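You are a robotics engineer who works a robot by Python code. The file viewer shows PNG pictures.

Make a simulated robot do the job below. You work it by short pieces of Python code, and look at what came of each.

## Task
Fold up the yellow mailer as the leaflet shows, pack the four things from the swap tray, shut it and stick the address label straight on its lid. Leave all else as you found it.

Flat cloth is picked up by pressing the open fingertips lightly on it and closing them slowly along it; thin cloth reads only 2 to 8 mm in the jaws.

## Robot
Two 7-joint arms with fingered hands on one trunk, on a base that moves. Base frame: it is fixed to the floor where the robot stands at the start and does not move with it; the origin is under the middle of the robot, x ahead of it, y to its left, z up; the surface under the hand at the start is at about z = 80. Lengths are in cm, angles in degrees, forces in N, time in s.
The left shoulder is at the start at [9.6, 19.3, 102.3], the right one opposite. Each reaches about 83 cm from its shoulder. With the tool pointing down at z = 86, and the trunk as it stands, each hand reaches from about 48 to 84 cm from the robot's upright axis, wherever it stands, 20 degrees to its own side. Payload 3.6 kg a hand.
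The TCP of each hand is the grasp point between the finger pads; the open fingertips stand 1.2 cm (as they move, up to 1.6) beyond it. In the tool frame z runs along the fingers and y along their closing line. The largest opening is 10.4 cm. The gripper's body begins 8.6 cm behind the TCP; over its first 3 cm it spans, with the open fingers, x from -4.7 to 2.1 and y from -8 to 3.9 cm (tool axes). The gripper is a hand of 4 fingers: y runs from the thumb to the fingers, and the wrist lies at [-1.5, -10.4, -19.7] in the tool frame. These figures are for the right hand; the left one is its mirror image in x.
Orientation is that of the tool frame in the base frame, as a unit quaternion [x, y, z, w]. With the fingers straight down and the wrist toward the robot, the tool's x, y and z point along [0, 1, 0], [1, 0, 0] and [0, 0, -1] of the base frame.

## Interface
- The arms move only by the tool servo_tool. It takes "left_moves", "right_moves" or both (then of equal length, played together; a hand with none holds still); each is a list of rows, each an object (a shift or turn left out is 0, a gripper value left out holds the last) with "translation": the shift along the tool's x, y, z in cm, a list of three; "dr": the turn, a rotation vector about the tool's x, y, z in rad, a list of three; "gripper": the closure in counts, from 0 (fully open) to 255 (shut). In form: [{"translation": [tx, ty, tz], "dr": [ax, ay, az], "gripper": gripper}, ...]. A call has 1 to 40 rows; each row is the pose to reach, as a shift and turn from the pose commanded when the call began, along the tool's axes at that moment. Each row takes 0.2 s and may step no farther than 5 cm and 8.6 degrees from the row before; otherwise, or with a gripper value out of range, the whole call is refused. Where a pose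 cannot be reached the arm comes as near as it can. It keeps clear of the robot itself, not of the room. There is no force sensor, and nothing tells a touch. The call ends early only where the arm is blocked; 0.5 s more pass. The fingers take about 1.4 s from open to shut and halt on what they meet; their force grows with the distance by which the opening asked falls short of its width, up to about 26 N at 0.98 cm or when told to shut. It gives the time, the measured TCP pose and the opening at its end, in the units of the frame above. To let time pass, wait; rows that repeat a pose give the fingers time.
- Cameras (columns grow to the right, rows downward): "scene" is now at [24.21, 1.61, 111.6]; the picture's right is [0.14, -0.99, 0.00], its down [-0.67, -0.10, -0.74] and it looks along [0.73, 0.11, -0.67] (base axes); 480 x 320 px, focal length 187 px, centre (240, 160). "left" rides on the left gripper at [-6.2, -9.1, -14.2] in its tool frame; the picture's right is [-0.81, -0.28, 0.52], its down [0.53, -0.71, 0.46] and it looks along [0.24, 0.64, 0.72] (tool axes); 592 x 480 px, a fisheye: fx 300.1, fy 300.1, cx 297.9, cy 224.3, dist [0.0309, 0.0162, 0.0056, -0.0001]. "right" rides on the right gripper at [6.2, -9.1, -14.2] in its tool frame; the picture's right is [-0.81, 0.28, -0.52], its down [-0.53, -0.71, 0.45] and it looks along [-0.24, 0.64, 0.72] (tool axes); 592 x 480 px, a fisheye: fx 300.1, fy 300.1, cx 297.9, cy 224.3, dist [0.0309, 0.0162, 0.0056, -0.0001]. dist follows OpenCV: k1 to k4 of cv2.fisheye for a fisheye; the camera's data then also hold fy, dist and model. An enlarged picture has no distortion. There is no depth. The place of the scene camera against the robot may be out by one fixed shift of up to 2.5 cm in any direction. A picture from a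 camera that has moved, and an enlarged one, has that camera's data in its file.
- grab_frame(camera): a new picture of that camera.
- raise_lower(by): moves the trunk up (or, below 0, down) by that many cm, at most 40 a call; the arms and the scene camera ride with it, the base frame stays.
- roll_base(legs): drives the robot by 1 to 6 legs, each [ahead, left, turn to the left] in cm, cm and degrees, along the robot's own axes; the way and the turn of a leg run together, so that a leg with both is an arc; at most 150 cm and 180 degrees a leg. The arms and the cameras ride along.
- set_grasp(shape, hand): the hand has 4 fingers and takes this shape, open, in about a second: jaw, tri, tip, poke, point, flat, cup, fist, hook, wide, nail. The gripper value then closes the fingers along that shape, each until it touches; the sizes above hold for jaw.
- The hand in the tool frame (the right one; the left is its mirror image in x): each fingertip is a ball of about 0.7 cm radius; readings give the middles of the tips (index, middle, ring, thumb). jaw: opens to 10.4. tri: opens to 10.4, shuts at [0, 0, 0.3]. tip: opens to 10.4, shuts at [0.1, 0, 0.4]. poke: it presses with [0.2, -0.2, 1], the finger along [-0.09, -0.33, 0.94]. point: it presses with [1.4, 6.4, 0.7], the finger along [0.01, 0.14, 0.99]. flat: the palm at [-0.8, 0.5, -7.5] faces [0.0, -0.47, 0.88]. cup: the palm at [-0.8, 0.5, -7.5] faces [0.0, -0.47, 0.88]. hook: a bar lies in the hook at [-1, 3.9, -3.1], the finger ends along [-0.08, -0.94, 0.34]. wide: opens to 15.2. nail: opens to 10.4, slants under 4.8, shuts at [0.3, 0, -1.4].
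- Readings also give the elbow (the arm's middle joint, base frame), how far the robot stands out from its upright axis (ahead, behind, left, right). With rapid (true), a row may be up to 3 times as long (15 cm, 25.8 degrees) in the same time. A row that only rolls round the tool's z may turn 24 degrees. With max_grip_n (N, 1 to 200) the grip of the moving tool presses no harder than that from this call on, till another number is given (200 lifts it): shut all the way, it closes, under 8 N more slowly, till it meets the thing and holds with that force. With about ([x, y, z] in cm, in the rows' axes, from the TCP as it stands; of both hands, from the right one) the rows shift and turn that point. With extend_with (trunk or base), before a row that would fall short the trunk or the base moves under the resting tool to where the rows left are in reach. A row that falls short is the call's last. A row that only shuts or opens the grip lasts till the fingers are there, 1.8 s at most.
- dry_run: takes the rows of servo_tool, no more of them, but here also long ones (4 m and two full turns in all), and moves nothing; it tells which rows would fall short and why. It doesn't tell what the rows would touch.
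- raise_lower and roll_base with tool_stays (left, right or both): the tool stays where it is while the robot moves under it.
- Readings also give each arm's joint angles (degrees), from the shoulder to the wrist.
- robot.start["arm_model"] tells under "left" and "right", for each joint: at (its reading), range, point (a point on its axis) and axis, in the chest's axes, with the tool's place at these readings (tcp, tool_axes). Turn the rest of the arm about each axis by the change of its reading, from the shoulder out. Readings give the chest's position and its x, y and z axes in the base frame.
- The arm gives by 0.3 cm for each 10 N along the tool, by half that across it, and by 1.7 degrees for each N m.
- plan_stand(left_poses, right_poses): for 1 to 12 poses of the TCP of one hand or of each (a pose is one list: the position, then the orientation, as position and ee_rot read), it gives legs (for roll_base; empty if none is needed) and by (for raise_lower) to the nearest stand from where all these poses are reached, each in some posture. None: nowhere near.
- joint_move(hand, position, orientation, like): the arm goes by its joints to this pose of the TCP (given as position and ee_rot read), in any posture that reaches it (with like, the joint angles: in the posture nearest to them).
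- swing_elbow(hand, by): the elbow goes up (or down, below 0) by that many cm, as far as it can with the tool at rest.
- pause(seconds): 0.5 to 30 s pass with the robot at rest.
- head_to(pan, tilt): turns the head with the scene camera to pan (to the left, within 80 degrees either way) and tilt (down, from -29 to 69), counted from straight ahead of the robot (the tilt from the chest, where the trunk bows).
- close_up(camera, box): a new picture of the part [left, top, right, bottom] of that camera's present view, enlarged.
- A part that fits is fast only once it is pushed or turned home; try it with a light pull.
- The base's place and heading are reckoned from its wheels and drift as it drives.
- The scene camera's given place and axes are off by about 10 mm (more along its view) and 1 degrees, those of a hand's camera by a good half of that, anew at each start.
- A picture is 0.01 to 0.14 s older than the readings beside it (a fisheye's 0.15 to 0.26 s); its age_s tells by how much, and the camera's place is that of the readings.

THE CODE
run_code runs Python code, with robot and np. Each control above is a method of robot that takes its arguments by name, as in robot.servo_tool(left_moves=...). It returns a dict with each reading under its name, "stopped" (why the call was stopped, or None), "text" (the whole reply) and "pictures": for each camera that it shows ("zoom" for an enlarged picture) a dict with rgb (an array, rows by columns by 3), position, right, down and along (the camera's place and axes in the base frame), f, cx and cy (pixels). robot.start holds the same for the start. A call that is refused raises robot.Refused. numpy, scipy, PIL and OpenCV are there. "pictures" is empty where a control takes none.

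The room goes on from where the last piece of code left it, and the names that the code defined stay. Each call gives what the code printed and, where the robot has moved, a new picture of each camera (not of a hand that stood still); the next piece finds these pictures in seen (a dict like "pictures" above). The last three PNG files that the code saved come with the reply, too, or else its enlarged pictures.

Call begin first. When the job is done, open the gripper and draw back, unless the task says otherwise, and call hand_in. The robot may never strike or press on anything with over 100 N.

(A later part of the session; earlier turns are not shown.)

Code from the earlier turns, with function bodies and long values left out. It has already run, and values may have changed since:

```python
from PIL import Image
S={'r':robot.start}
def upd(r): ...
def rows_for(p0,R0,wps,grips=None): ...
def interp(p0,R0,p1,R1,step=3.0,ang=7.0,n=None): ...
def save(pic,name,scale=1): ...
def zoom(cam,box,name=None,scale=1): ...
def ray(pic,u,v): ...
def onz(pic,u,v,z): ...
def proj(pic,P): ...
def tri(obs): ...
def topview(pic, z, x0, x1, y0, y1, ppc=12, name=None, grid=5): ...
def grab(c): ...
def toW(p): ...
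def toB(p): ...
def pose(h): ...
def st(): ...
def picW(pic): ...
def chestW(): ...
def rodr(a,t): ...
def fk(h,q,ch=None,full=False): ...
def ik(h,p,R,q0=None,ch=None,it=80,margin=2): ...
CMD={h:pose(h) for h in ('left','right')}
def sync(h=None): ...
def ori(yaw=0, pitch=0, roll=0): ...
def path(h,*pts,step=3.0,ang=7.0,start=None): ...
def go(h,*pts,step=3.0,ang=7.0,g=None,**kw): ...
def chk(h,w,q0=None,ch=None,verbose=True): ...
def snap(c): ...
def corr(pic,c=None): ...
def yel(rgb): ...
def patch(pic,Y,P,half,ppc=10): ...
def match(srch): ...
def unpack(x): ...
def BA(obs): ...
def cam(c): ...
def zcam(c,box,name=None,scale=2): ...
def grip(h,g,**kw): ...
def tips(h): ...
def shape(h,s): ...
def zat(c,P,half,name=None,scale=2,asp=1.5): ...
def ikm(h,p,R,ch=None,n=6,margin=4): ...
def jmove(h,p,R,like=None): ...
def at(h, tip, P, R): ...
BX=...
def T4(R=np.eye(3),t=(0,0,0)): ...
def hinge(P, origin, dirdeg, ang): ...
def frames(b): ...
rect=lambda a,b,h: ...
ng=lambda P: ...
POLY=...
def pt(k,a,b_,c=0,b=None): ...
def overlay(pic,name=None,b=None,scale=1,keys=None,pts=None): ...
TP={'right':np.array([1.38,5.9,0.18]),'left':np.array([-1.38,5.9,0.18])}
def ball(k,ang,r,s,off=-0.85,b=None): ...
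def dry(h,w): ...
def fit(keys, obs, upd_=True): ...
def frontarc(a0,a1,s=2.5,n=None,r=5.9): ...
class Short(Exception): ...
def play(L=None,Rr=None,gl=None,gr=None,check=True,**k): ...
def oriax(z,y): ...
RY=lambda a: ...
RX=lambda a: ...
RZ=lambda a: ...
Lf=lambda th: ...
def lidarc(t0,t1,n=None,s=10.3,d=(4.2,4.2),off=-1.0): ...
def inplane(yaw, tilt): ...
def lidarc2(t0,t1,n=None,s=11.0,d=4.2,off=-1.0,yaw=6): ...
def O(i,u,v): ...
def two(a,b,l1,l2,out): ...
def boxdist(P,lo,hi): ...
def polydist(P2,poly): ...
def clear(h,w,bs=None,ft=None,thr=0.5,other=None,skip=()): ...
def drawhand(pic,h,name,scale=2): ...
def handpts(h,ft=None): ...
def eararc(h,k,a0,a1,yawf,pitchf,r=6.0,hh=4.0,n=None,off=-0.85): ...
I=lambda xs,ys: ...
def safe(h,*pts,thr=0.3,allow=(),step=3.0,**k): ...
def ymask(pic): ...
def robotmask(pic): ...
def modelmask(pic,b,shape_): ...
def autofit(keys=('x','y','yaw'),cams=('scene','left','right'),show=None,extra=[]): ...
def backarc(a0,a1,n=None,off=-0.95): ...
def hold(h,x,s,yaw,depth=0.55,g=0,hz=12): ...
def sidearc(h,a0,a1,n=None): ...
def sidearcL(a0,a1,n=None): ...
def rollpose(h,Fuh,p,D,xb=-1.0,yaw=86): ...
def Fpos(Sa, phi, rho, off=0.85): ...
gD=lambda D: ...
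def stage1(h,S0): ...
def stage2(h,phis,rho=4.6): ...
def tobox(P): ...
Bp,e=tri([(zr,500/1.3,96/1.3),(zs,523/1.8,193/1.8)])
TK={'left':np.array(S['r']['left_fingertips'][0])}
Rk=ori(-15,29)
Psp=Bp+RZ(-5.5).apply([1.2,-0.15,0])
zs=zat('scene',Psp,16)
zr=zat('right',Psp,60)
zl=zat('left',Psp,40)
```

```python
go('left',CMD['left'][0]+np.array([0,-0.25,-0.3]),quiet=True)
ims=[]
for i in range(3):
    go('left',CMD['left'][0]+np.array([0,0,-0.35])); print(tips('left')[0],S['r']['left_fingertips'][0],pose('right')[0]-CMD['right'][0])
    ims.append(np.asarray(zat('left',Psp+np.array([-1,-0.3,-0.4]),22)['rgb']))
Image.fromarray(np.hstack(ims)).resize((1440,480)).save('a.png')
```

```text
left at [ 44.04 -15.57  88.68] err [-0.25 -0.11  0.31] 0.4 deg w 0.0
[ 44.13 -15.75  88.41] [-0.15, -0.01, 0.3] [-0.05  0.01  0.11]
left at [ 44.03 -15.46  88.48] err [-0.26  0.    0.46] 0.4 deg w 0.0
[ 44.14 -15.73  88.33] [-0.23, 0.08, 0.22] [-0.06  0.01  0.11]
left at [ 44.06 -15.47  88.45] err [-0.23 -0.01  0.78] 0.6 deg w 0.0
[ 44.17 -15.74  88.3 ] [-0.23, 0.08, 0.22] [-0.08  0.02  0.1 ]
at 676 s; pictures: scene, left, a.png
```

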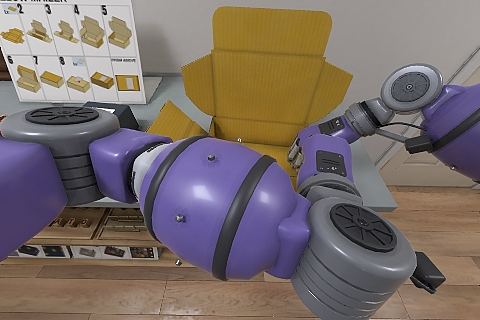

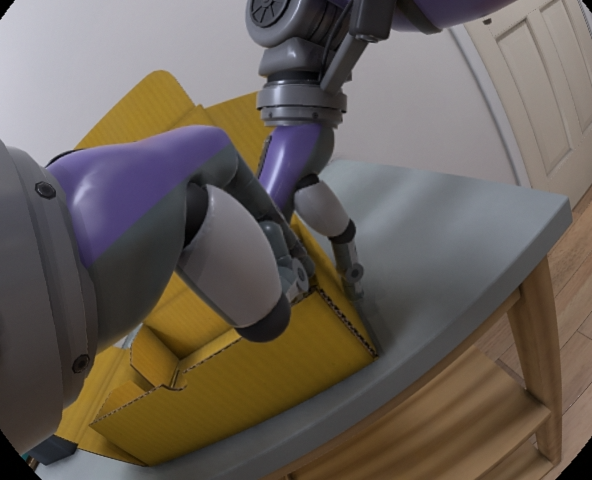

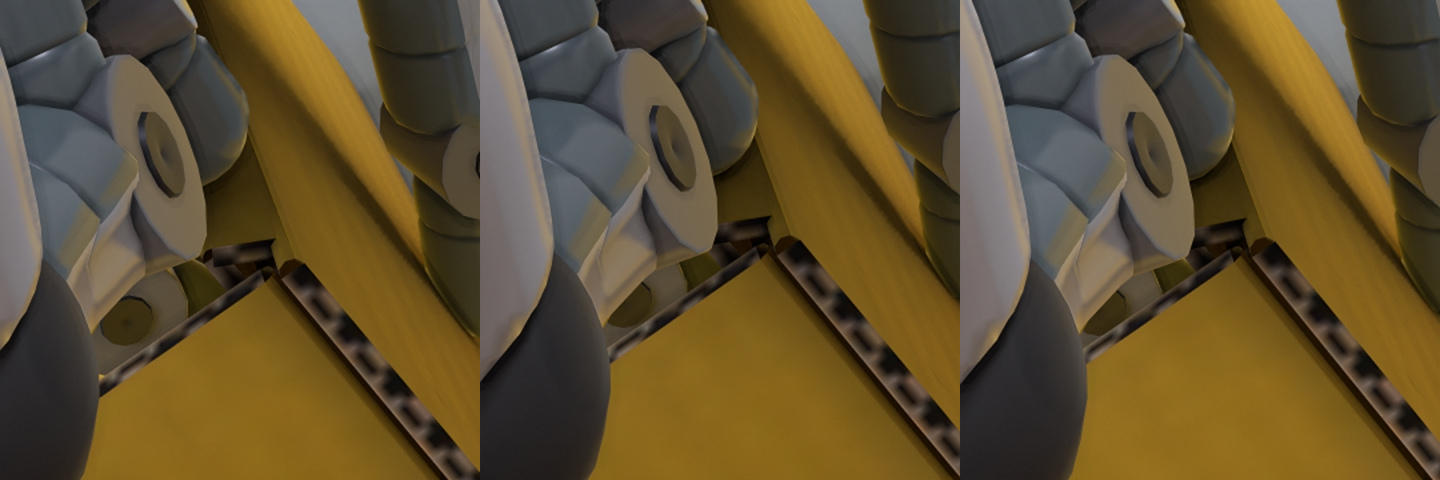

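```python
z0=zat('scene',[58,-4,100],50)
go('left',CMD['left'][0]+np.array([0,0,0.9]),quiet=True)
go('left',CMD['left'][0]+np.array([0.2,0.25,0]),quiet=True)
ims=[]
for dz in (0.8,0.35,0.3):
    go('left',CMD['left'][0]+np.array([0,0,-dz]),step=0.4); print(tips('left')[0],S['r']['left_fingertips'][0],pose('right')[0]-CMD['right'][0])
    ims.append(np.asarray(zat('left',Psp+np.array([-1,-0.3,-0.4]),22)['rgb']))
Image.fromarray(np.hstack(ims)).resize((1440,480)).save('a.png')
z1=zat('scene',[58,-4,100],50)
Image.fromarray(np.hstack([z0['rgb'],z1['rgb']])).save('b.png')
```

```text
left at [ 44.18 -15.29  88.44] err [-0.32 -0.07  0.67] 0.7 deg w 0.0
[ 44.35 -15.56  88.22] [-0.22, 0.1, 0.31] [-0.07  0.    0.09]
left at [ 44.12 -15.29  88.47] err [-0.38 -0.08  1.05] 0.9 deg w 0.0
[ 44.39 -15.55  88.36] [-0.18, 0.23, 0.26] [-0.1  -0.06  0.13]
left at [ 44.25 -15.43  88.4 ] err [-0.25 -0.22  1.28] 1.0 deg w 0.0
[ 44.47 -15.71  88.21] [-0.21, 0.15, 0.31] [-0.11 -0.06  0.14]
at 680 s; pictures: scene, a.png, b.png
```

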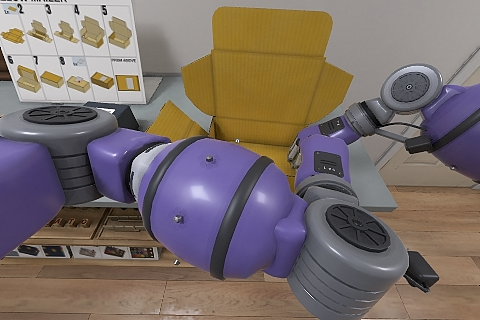

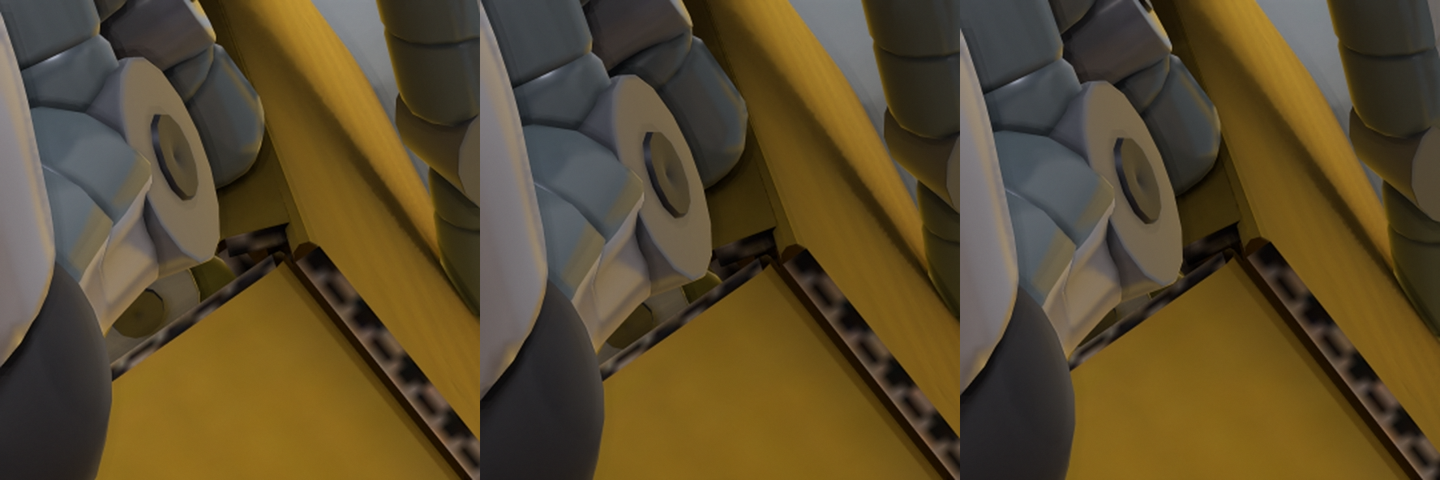

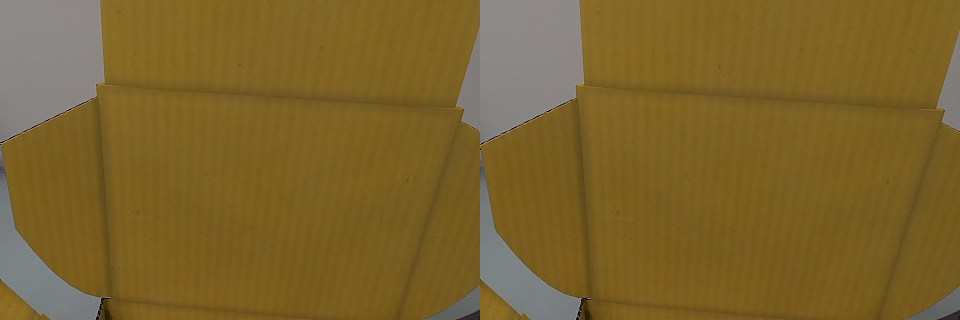

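```python
upd(robot.pause(seconds=3))
play(gr=[225,210,195,180,165])
a=np.asarray(zat('left',Psp+np.array([-1,-0.3,-0.4]),22)['rgb'])
upd(robot.pause(seconds=2))
go('left',CMD['left'][0]+np.array([0,0,1.4]),CMD['left'][0]+np.array([0,0,2.2]),step=0.35)
b=np.asarray(zat('left',Psp+np.array([-1,-0.3,-0.4]),22)['rgb'])
Image.fromarray(np.hstack([a,b])).save('a.png')
safe('left',CMD['left'][0]+np.array([-1,2,4]),([46,0,95],ori(-66,0)),quiet=True)
save(zat('left',pt('floor',-1,-11,3),60),'b.png',1.4)
```

```text
right at [ 48.8  -16.13  81.91] err [0.05 0.07 0.1 ] 0.4 deg w 3.32
left at [ 44.34 -15.38  89.47] err [-0.16 -0.16  0.15] 0.3 deg w 0.0
left 11 rows; near: {}
at 693 s; pictures: scene, right, left, a.png, b.png
```

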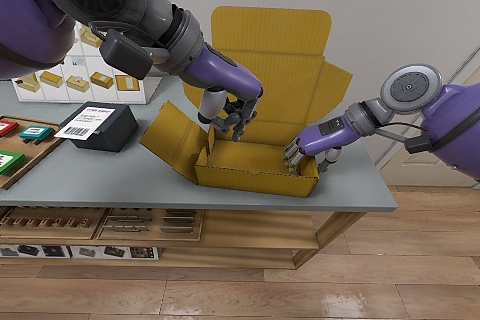

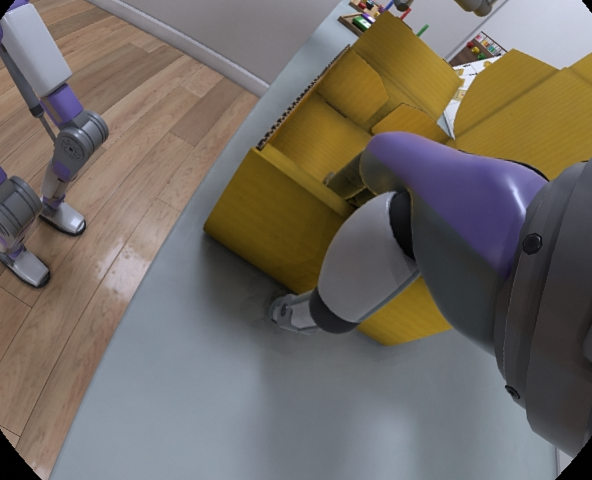

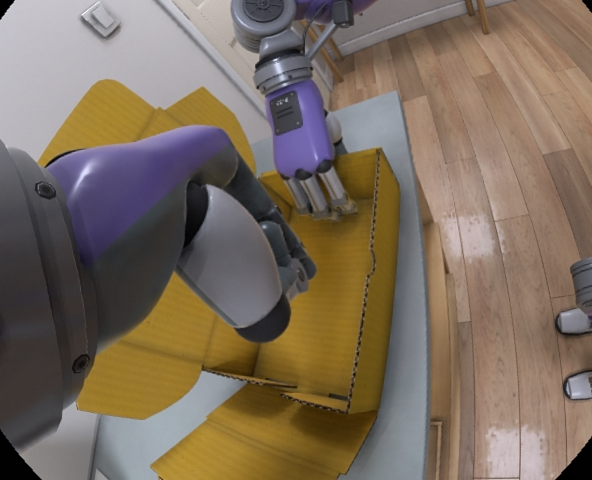

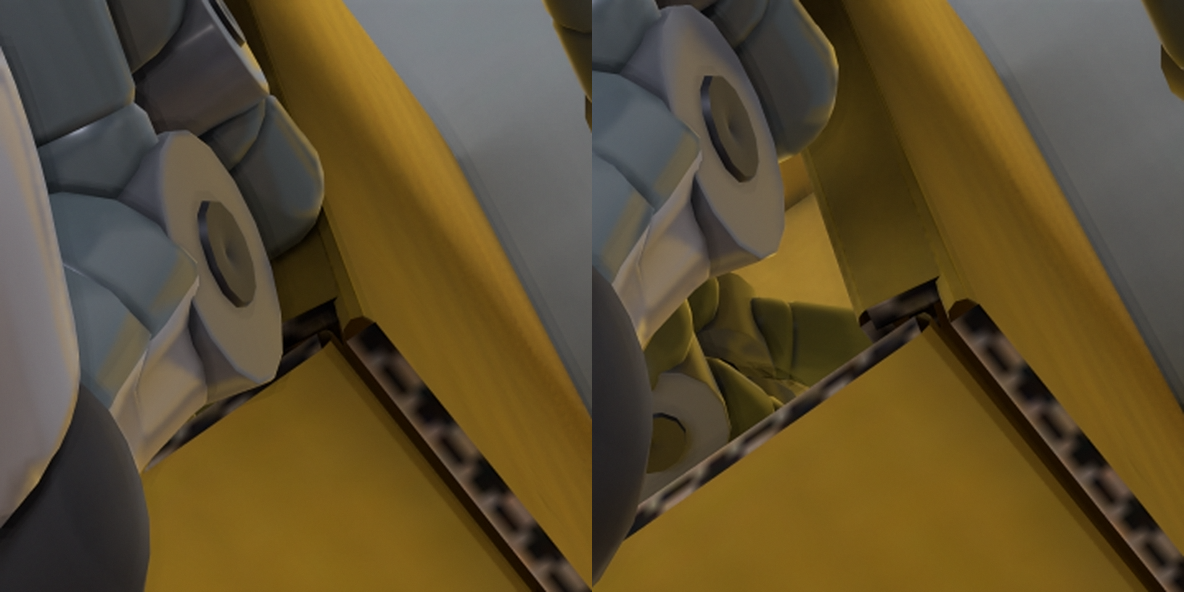

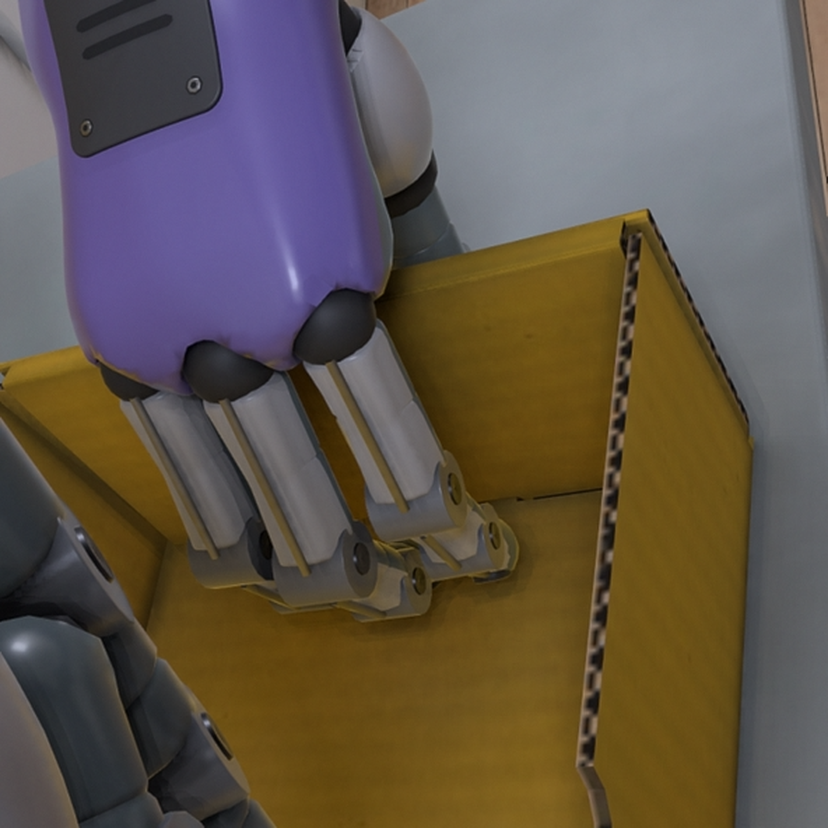

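```python
grip('right',120,quiet=True,max_grip_n=200)
go('right',CMD['right'][0]+np.array([0,0,10]),CMD['right'][0]+np.array([-3,-6,15]),step=2,quiet=True)
BX.update(SR=90,PR=85,IR=95,B=86,L=0,eFR=90,eBR=90)
PIC=autofit(('x','y','yaw','B','L','SL'),show=('scene','right'))
save(zat('left',pt('floor',0,-11,2),55),'b.png',1.4)
```

```text
{'x': 51.91, 'y': -4.63, 'yaw': -5.8, 'B': 83.57, 'L': 1.73, 'SL': 52.8}
at 697 s; pictures: scene, right, fit.png, b.png
```

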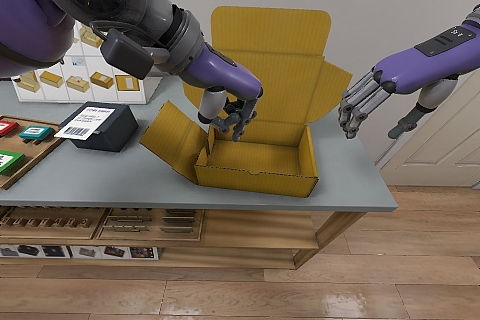

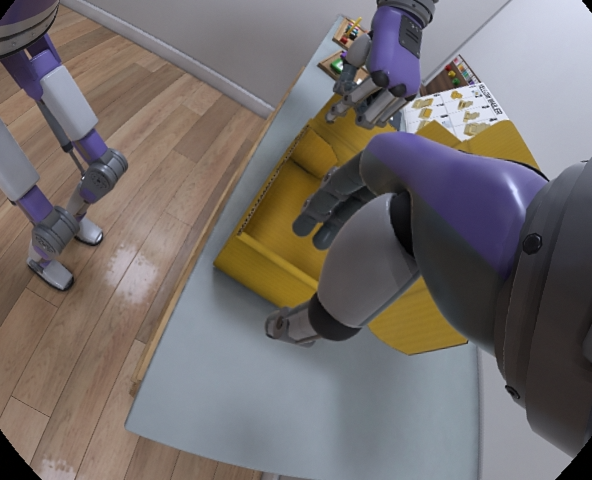

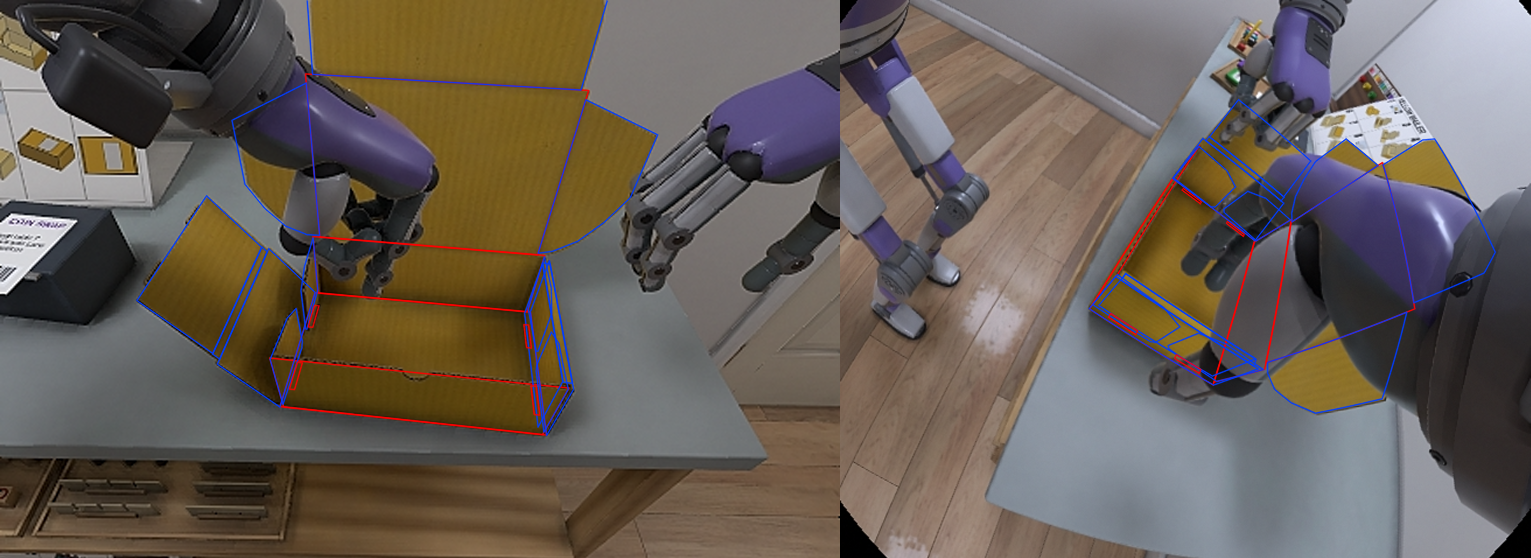

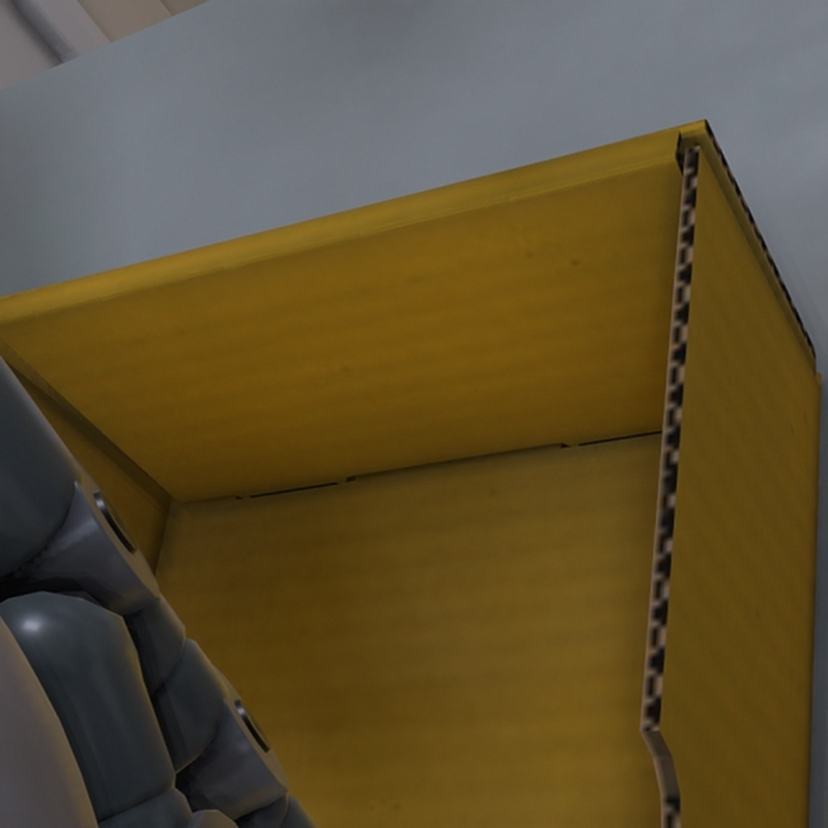

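```python
go('left',([44,18,102],ori(-60,10)),quiet=True)
shape('left','jaw')
hold('right',-0.5,-3.0,66,depth=0.45,hz=15)
grip('left',gD(8.0),quiet=True); print(S['r']['left_fingertips'])
def stage1(h,S0,p0=36,y0=72):
    k='R' if h=='right' else 'L'; w=[];bs=[]
    seq=[(Sa,np.interp(Sa,[S0,90],[0,25]),np.interp(Sa,[S0-4,90],[2.3,1.0])) for Sa in np.arange(S0-4,88,6)]+[(90,ph,0.9) for ph in np.arange(25,96,10)]
    for Sa,ph,off in seq:
        F=Fpos(Sa,ph,4.6,off); p=np.interp(Sa+ph,[45,115,185],[p0,35,27])
        w.append(rollpose(h,F,p,8.0,yaw=np.interp(Sa+ph,[60,130],[y0,86]))); b=dict(BX); b.update({'S'+k:max(Sa,S0),'P'+k:ph/2,'I'+k:ph/2}); bs.append(b)
    return w,bs
w1,b1=stage1('left',BX['SL']); clear('left',w1,b1,thr=1.2)
p0,R_=w1[0]
appr=path('left',(p0+np.array([-4,5,9]),R_),(p0+np.array([-1,2.5,1]),R_),(p0,R_)); clear('left',appr,thr=1.2)
dry('left',appr+w1)
```

```text
right 6 rows; near: {}
right 5 rows; near: {}
right at [51.13 -7.54 81.28] err [0.02 0.02 0.48] 1.0 deg w 9.57
[81.04 81.06 81.32 81.16]
[[-0.59, 4.01, 0.42], [1.13, 4.02, 0.41], [2.73, 4.08, -0.01], [-0.05, -4.01, 0.27]]
left 15 rows; near: {'IL/index': (-0.0, 7), 'IL/middle': (0.1, 14), 'IL/ring': (0.5, 14), 'SL/thumb': (1.1, 14)}
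left 9 rows; near: {'IL/index': (0.9, 8), 'IL/middle': (1.0, 8)}
every row is in reach
left fingertips at the last pose, as now bent (base frame): [[50.3, -7.0, 88.5], [51.9, -6.5, 88.5], [53.5, -6.0, 88.9], [49.0, 0.1, 84.9]]
at 707 s; pictures: scene, right, left
```

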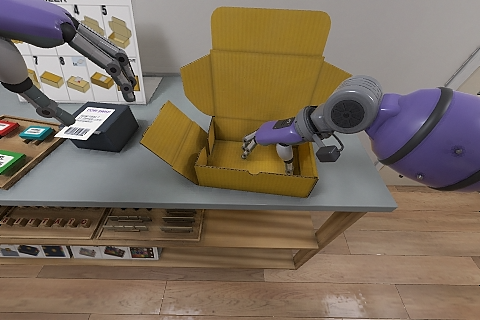

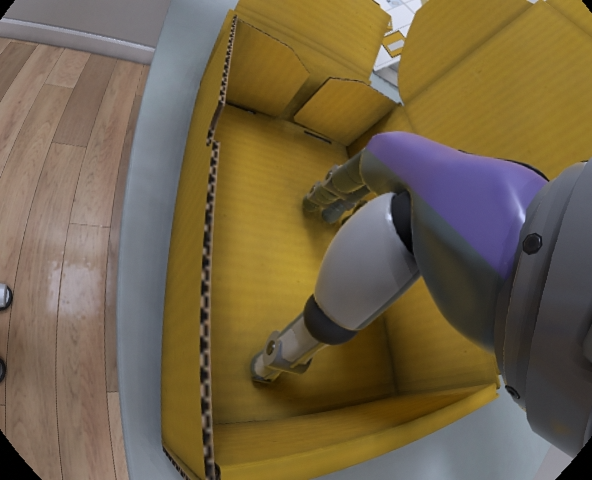

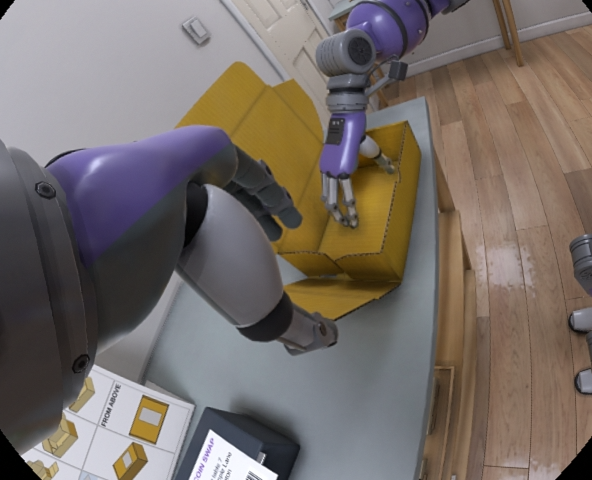

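```python
pl=cam('left'); pr=cam('right'); z=zat('scene',pt('DL',3,-7),55)
overlay(z,'a.png',scale=1.6); overlay(pr,'b.png',scale=1.4)
for a,b_ in [(1.3,-.55),(3.3,-1.9),(5,-4.1),(6.35,-6.7),(6.35,-8)]: print(tobox(pt('DL',a,b_)))
```

```text
[ 7.95 12.23  7.82]
[ 7.13 14.    9.24]
[ 6.52 15.5  11.5 ]
[ 6.11 16.69 14.14]
[ 6.21 16.69 15.44]
at 709 s; pictures: a.png, b.png
```

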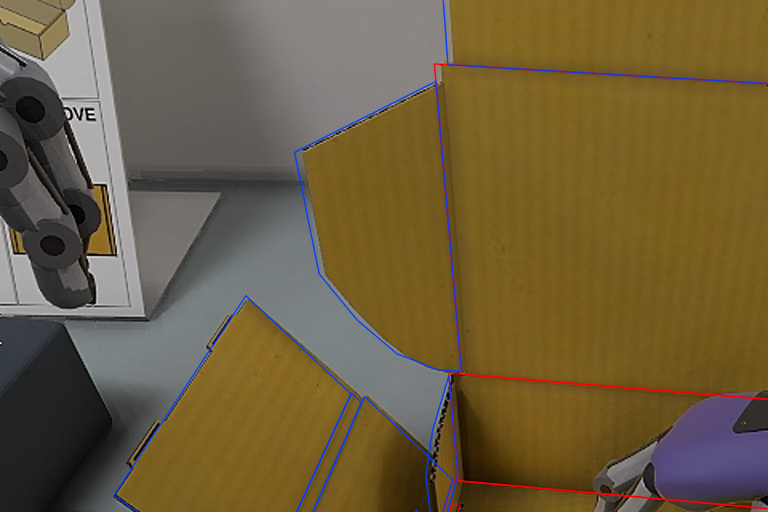

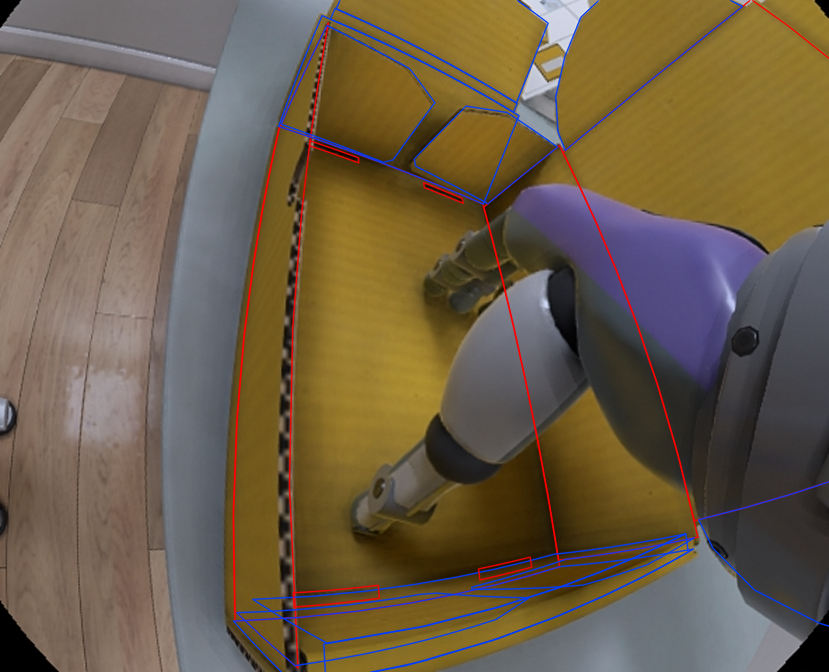

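```python
shape('left','point'); upd(robot.pause(seconds=1.5)); TP['left']=np.array(S['r']['left_fingertips'][0]); print(TP['left'])
w=[];bs=[]
for t in np.r_[-0.2,np.linspace(0,1,10)]:
    b=dict(BX); b.update(DL=28-54*t,L=BX['L']-24*min(t/0.65,1)); w.append(at('left',TP['left'],pt('DL',5.2,-7.3,0.85,b),ori(-18,32))); bs.append(b if t>=0 else dict(BX))
clear('left',w,bs,thr=1.0)
p0,R_=w[0]
safe('left',(p0+np.array([-5,3,5]),R_),(p0,R_),quiet=True)
play(L=w+[w[-1]]*3)
z=zat('scene',pt('DL',3,-7),60); overlay(z,'a.png',bs[-1],scale=1.6)
play(L=w[::-1],quiet=True)
go('left',p0+np.array([-6,4,6]),quiet=True)
BX['DL']=8
PIC=autofit(('B','L','DL','x','yaw'),show=('scene','left'))
for a,b_ in [(1.3,-.55),(3.3,-1.9),(5,-4.1),(6.35,-6.7),(6.35,-8)]: print(tobox(pt('DL',a,b_)))
```

```text
[-1.43  6.24  0.  ]
left 11 rows; near: {'DL/index': (0.0, 1), 'IL/ring': (0.6, 10), 'IL/middle': (0.9, 10)}
left 10 rows; near: {}
DRY: left hand would fall short: row 7 (row 7: joint 4 at its end (1 is at the shoulder); short by 1.2 cm and 8.0 degrees; another posture of the arm reaches the last pose; with extend_with the robot looks for a place from which the rows are in reach)
left fingertips at the last pose, as now bent (base frame): [[54.6, 1.7, 94.6], [45.7, 4.3, 95.7], [45.3, 5.9, 96.1], [50.5, 1.4, 95.2]]
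Traceback (most recent call last):
  File "code107", line 8, in <module>
    safe('left',(p0+np.array([-5,3,5]),R_),(p0,R_),quiet=True)
    ~~~~^^^^^^^^^^^^^^^^^^^^^^^^^^^^^^^^^^^^^^^^^^^^^^^^^^^^^^
  File "code62", line 6, in safe
    return play(L=w,**k) if h=='left' else play(Rr=w,**k)
           ~~~~^^^^^^^^^
  File "code36", line 11, in play
    print('DRY:',t[:600]); raise Short('dry run failed, nothing moved')
                           ^^^^^^^^^^^^^^^^^^^^^^^^^^^^^^^^^^^^^^^^^^^^
Short: dry run failed, nothing moved
at 714 s; pictures: scene, left
```

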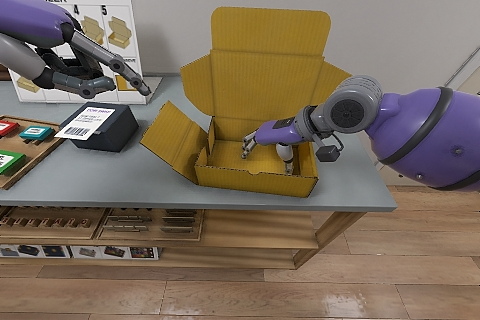

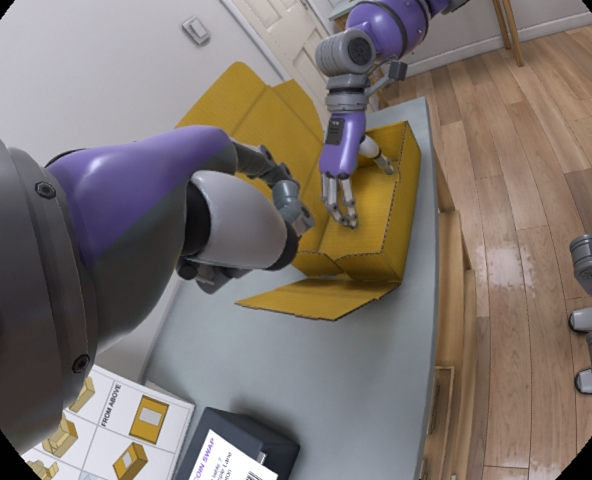

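```python
import inspect, time
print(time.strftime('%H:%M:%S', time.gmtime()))
print(BX)
st()
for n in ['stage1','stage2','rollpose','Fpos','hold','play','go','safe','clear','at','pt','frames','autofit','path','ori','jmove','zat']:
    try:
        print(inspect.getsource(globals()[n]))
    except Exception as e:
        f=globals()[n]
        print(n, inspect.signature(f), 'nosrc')
print(np.round(p0,2)); print(np.round(R_,2)); print(len(w))
save(cam('scene'),'s.png',2); save(cam('left'),'l.png',1.5)
```

```text
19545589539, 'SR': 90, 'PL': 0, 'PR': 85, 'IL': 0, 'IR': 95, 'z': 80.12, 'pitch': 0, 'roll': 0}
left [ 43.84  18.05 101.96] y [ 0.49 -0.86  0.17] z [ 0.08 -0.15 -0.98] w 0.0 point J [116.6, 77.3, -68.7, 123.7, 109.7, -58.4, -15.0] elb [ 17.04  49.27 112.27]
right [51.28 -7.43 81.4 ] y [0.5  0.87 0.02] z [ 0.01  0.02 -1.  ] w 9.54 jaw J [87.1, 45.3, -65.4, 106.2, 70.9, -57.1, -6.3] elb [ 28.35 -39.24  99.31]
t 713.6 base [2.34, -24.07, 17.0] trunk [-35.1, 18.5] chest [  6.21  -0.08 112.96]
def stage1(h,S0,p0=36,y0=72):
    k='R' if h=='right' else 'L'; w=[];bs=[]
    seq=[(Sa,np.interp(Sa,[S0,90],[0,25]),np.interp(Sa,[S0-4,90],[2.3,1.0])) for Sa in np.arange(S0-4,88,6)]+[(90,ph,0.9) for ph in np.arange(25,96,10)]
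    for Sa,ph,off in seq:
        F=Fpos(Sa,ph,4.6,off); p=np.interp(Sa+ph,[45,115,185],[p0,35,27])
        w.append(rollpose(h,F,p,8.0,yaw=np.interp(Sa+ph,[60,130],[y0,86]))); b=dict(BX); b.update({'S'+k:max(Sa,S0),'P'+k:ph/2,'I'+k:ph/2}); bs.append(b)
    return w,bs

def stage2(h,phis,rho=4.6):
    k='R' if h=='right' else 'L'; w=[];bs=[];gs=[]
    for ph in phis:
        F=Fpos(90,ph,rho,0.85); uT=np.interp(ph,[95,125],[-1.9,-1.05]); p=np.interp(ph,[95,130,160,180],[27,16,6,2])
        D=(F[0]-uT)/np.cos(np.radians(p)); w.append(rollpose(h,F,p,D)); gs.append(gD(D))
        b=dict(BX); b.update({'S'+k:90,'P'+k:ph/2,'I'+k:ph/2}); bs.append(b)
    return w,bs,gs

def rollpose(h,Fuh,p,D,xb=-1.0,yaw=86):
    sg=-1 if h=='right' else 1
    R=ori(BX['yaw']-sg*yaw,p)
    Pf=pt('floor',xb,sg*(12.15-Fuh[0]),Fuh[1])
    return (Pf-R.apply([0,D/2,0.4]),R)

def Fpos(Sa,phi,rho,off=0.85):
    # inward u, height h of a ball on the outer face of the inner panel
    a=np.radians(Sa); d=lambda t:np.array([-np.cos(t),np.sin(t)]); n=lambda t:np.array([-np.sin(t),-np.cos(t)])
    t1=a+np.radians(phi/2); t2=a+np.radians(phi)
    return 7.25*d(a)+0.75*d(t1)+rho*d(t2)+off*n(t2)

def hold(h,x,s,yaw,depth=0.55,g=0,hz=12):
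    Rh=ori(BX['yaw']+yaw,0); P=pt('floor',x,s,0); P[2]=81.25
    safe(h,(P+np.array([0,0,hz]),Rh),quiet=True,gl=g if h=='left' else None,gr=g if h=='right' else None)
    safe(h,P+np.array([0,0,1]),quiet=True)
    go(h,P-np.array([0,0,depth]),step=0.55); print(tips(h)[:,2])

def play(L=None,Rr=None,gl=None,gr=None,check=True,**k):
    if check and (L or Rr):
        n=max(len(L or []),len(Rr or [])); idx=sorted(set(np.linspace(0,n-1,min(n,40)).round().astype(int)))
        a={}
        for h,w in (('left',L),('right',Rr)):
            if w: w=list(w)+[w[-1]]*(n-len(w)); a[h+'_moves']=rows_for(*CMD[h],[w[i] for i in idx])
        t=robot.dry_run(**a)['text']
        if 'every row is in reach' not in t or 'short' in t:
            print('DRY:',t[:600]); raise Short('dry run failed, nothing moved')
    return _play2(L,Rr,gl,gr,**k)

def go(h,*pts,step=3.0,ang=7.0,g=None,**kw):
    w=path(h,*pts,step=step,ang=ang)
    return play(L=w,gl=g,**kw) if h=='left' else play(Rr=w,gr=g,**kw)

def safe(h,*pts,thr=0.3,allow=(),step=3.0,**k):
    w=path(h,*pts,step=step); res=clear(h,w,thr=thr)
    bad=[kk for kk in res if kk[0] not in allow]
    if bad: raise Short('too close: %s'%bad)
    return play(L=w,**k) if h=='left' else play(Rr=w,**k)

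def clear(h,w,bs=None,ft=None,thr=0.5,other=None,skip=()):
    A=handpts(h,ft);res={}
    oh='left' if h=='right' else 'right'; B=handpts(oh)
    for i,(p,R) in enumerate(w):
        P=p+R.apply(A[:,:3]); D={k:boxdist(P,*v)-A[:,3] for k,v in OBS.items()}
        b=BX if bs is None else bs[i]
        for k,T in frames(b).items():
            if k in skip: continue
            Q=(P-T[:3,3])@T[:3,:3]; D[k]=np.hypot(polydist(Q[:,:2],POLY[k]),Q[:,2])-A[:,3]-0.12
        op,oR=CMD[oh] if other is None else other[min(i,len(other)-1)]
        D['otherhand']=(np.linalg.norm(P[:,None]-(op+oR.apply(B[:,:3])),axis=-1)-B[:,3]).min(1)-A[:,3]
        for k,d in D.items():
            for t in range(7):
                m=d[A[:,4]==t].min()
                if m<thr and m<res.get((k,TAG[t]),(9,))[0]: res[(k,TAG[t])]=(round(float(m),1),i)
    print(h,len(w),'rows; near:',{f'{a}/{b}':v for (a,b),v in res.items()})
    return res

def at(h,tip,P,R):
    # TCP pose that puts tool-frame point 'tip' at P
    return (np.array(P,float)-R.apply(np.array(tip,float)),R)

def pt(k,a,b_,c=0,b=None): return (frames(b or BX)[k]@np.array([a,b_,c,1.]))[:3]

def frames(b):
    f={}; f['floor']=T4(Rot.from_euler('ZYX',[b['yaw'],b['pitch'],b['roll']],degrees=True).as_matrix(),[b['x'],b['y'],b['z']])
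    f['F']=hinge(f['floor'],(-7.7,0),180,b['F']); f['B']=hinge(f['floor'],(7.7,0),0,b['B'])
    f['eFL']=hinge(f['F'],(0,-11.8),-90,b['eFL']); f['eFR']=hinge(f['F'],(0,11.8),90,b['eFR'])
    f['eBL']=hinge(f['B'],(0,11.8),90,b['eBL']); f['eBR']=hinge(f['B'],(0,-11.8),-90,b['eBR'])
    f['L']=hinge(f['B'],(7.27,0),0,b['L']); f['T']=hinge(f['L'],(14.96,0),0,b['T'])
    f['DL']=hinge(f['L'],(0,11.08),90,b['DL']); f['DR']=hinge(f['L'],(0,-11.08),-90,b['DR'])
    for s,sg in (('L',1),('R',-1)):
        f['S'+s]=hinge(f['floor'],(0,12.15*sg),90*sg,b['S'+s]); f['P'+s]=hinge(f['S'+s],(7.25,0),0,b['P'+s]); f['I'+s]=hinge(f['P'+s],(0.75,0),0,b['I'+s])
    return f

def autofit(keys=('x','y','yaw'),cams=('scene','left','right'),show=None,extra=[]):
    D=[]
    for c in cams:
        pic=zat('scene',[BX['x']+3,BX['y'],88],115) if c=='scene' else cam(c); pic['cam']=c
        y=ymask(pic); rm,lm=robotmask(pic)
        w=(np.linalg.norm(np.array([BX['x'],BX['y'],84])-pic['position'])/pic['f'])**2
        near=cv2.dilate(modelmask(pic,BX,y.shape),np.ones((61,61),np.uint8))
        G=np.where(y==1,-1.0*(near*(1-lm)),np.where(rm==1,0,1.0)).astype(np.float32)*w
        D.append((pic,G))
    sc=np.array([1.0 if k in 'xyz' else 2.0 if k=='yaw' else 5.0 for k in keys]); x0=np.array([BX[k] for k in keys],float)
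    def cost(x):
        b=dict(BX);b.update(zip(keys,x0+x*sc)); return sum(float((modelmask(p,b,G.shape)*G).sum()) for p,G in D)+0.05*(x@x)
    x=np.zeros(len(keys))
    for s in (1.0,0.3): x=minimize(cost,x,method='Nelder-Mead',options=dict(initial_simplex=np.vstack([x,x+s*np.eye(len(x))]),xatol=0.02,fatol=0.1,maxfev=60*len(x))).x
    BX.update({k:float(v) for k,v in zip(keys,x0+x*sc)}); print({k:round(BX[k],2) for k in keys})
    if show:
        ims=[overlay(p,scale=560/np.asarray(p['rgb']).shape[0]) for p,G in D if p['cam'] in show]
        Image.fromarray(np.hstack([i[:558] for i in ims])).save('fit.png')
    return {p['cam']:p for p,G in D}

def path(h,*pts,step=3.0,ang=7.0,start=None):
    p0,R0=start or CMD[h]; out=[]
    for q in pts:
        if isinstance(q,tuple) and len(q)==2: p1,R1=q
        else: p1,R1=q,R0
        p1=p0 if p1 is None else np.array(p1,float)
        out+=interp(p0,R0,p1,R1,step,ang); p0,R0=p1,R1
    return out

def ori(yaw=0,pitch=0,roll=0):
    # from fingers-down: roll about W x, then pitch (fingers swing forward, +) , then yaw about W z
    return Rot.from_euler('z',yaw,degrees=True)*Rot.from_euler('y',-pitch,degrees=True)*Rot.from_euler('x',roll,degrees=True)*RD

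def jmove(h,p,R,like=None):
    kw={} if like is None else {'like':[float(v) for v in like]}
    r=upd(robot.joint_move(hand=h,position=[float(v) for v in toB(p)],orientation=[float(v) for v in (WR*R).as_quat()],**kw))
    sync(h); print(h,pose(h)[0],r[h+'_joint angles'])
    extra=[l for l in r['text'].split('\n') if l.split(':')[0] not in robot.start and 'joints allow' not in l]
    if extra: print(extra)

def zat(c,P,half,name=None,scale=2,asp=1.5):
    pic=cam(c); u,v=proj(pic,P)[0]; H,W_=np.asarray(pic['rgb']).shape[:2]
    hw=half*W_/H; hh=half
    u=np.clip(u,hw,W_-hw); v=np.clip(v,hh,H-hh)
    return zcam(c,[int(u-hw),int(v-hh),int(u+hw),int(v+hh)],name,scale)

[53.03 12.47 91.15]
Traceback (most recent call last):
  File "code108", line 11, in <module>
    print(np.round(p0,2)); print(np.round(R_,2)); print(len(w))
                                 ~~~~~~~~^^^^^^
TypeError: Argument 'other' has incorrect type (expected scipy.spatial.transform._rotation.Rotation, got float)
at 714 s; pictures: none, as the robot has not moved
```

```python
print({k:round(v,1) for k,v in BX.items()})
print(np.round(p0,2), len(w))
for i in range(0,len(w),2): print(np.round(w[i][0],2), np.round(w[i][1].apply([0,0,1]),2), np.round(w[i][1].apply([0,1,0]),2), round(bs[i]['DL'],1), round(bs[i]['L'],1))
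print(TP)
zat('scene',[BX['x']+3,BX['y'],88],115,'s.png',1.5); save(cam('left'),'l.png',1.5)
```

```text
{'x': 51.9, 'y': -4.6, 'yaw': -5.8, 'F': 90, 'B': 83.6, 'L': 1.7, 'T': -1.5, 'DL': 27.8, 'DR': 1.0, 'eFL': 91.5, 'eFR': 90, 'eBL': 93, 'eBR': 90, 'SL': 52.8, 'SR': 90, 'PL': 0, 'PR': 85, 'IL': 0, 'IR': 95, 'z': 80.1, 'pitch': 0, 'roll': 0}
[53.03 12.47 91.15] 11
[53.03 12.47 91.15] [ 0.5  -0.16 -0.85] [ 0.81 -0.26  0.53] 27.8 1.7
[55.78 13.17 91.67] [ 0.5  -0.16 -0.85] [ 0.81 -0.26  0.53] 22.0 -2.4
[57.88 13.43 91.53] [ 0.5  -0.16 -0.85] [ 0.81 -0.26  0.53] 10.0 -10.6
[59.93 13.48 90.93] [ 0.5  -0.16 -0.85] [ 0.81 -0.26  0.53] -2.0 -18.8
[61.3  13.36 90.23] [ 0.5  -0.16 -0.85] [ 0.81 -0.26  0.53] -14.0 -22.3
[62.23 13.06 89.71] [ 0.5  -0.16 -0.85] [ 0.81 -0.26  0.53] -26.0 -22.3
{'right': array([1.38, 6.31, 0.08]), 'left': array([-1.43,  6.24,  0.  ])}
at 716 s; pictures: s.png, l.png
```

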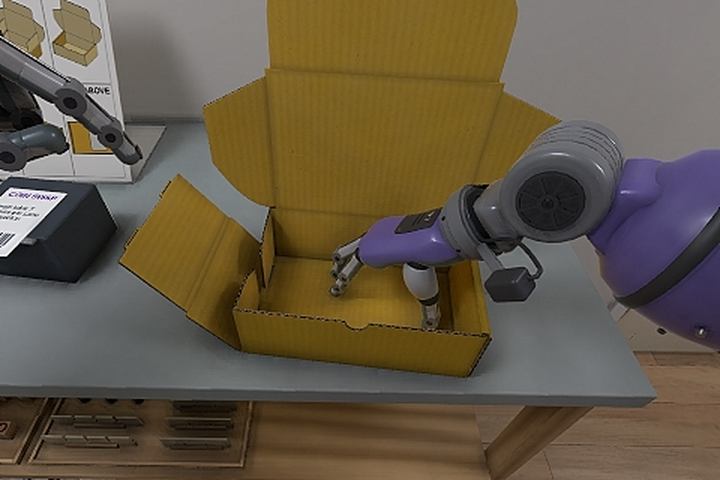

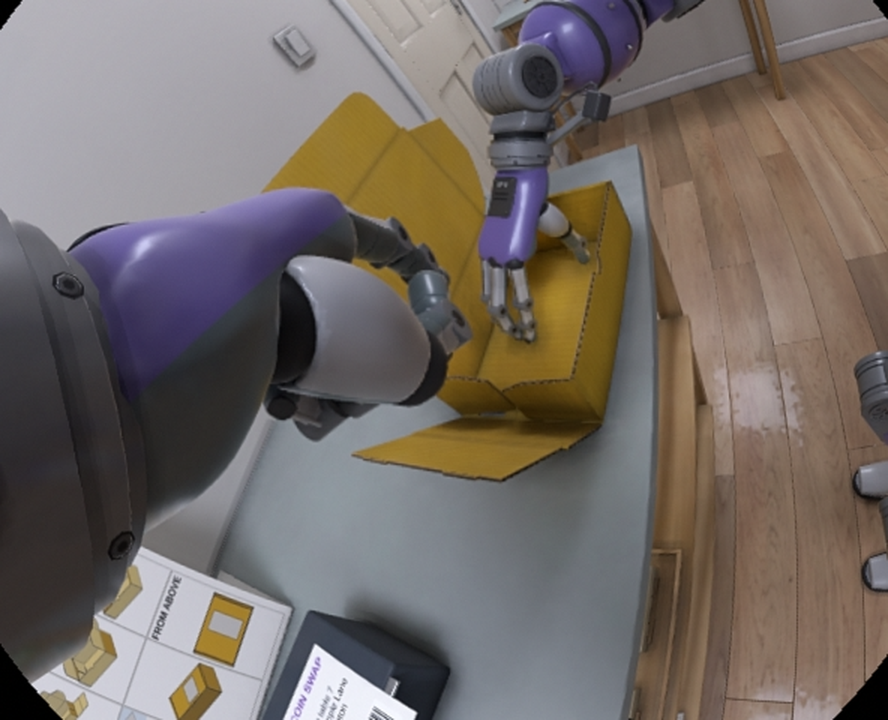

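```python
tipsP=[p+R.apply(TP['left']) for p,R in w]
for yaw,pit in ((-18,32),(-25,22),(-35,22),(-35,15)):
    Rn=ori(yaw,pit)
    wn=[at('left',TP['left'],P,Rn) for P in tipsP]
    ap=path('left',(wn[0][0]+np.array([-2,2,6]),Rn),(wn[0][0],Rn))
    print(yaw,pit); clear('left',ap,thr=0.5); clear('left',wn,bs,thr=0.3)
    print(robot.dry_run(left_moves=rows_for(*CMD['left'],ap+wn))['text'][:200])
```

```text
-18 32
left 10 rows; near: {}
left 11 rows; near: {'DL/index': (0.0, 1)}
every row is in reach
left fingertips at the last pose, as now bent (base frame): [[63.3, 5.0, 93.1], [54.4, 7.6, 94.3], [53.9, 9.1, 94.7], [59.1, 4.7, 93.7]]
-25 22
left 9 rows; near: {}
left 11 rows; near: {'DL/index': (0.0, 1)}
every row is in reach
left fingertips at the last pose, as now bent (base frame): [[63.3, 5.0, 93.1], [55.1, 8.6, 95.8], [54.9, 10.1, 96.3], [59.3, 5.1, 94.4]]
-35 22
left 7 rows; near: {}
left 11 rows; near: {'DL/index': (0.0, 1)}
every row is in reach
left fingertips at the last pose, as now bent (base frame): [[63.3, 5.0, 93.1], [55.8, 9.9, 95.8], [55.9, 11.5, 96.3], [59.4, 5.8, 94.4]]
-35 15
left 7 rows; near: {}
left 11 rows; near: {'DL/index': (0.0, 1)}
every row is in reach
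left fingertips at the last pose, as now bent (base frame): [[63.3, 4.9, 93.1], [56.2, 9.8, 96.8], [56.3, 11.4, 97.3], [59.6, 5.8, 94.9]]
at 719 s; pictures: scene
```

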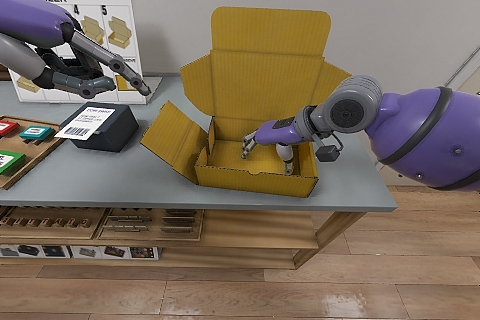

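```python
Rn=ori(-25,22)
wn=[at('left',TP['left'],P,Rn) for P in tipsP]
ap=path('left',(wn[0][0]+np.array([-2,2,6]),Rn),(wn[0][0],Rn))
play(L=ap,quiet=True)
play(L=wn[1:8],quiet=True)
zat('scene',[BX['x']+3,BX['y'],88],115,'s.png',1.5)
```

```text
at 726 s; pictures: scene, right, left, s.png
```

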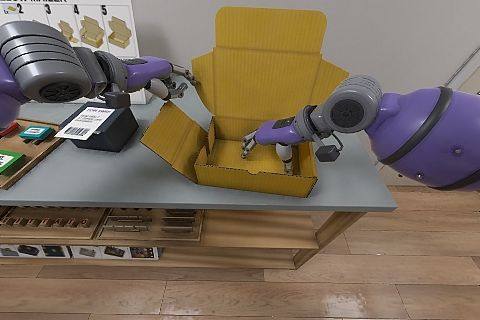

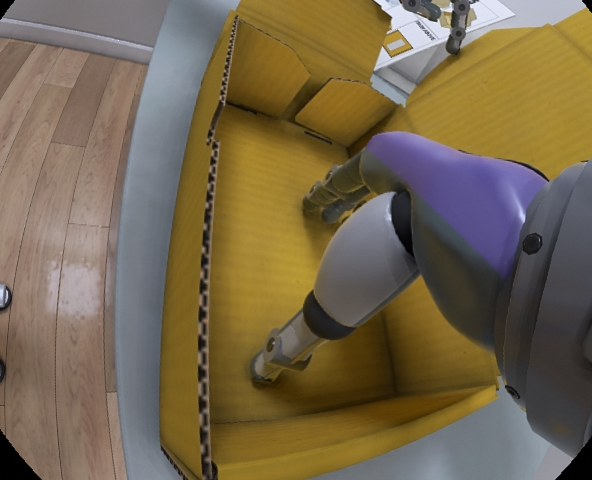

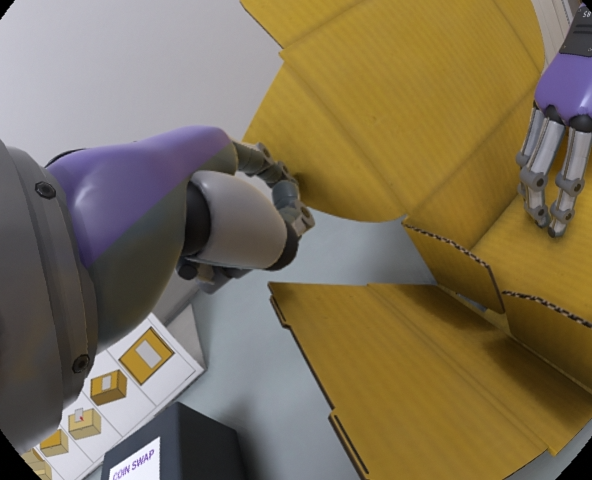

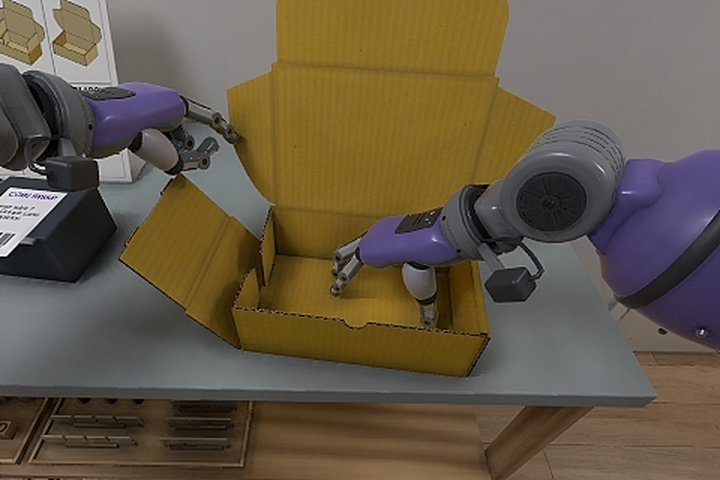

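```python
BX0=dict(BX); BX.update(L=-20,DL=0)
pics=autofit(('B','L','DL'),show=('scene','left'))
print(tips('left')[0], (np.linalg.inv(frames(BX)['DL'])@np.r_[tips('left')[0],1])[:3]); print(POLY['DL'])
```

```text
{'B': 83.5, 'L': -5.67, 'DL': -31.29}
[65.32 10.3  94.06] [ 5.33 -7.27  1.1 ]
[(0, -0.2), (1.3, -0.55), (3.3, -1.9), (5.0, -4.1), (6.35, -6.7), (6.35, -12.1), (0, -14.3)]
at 728 s; pictures: fit.png
```

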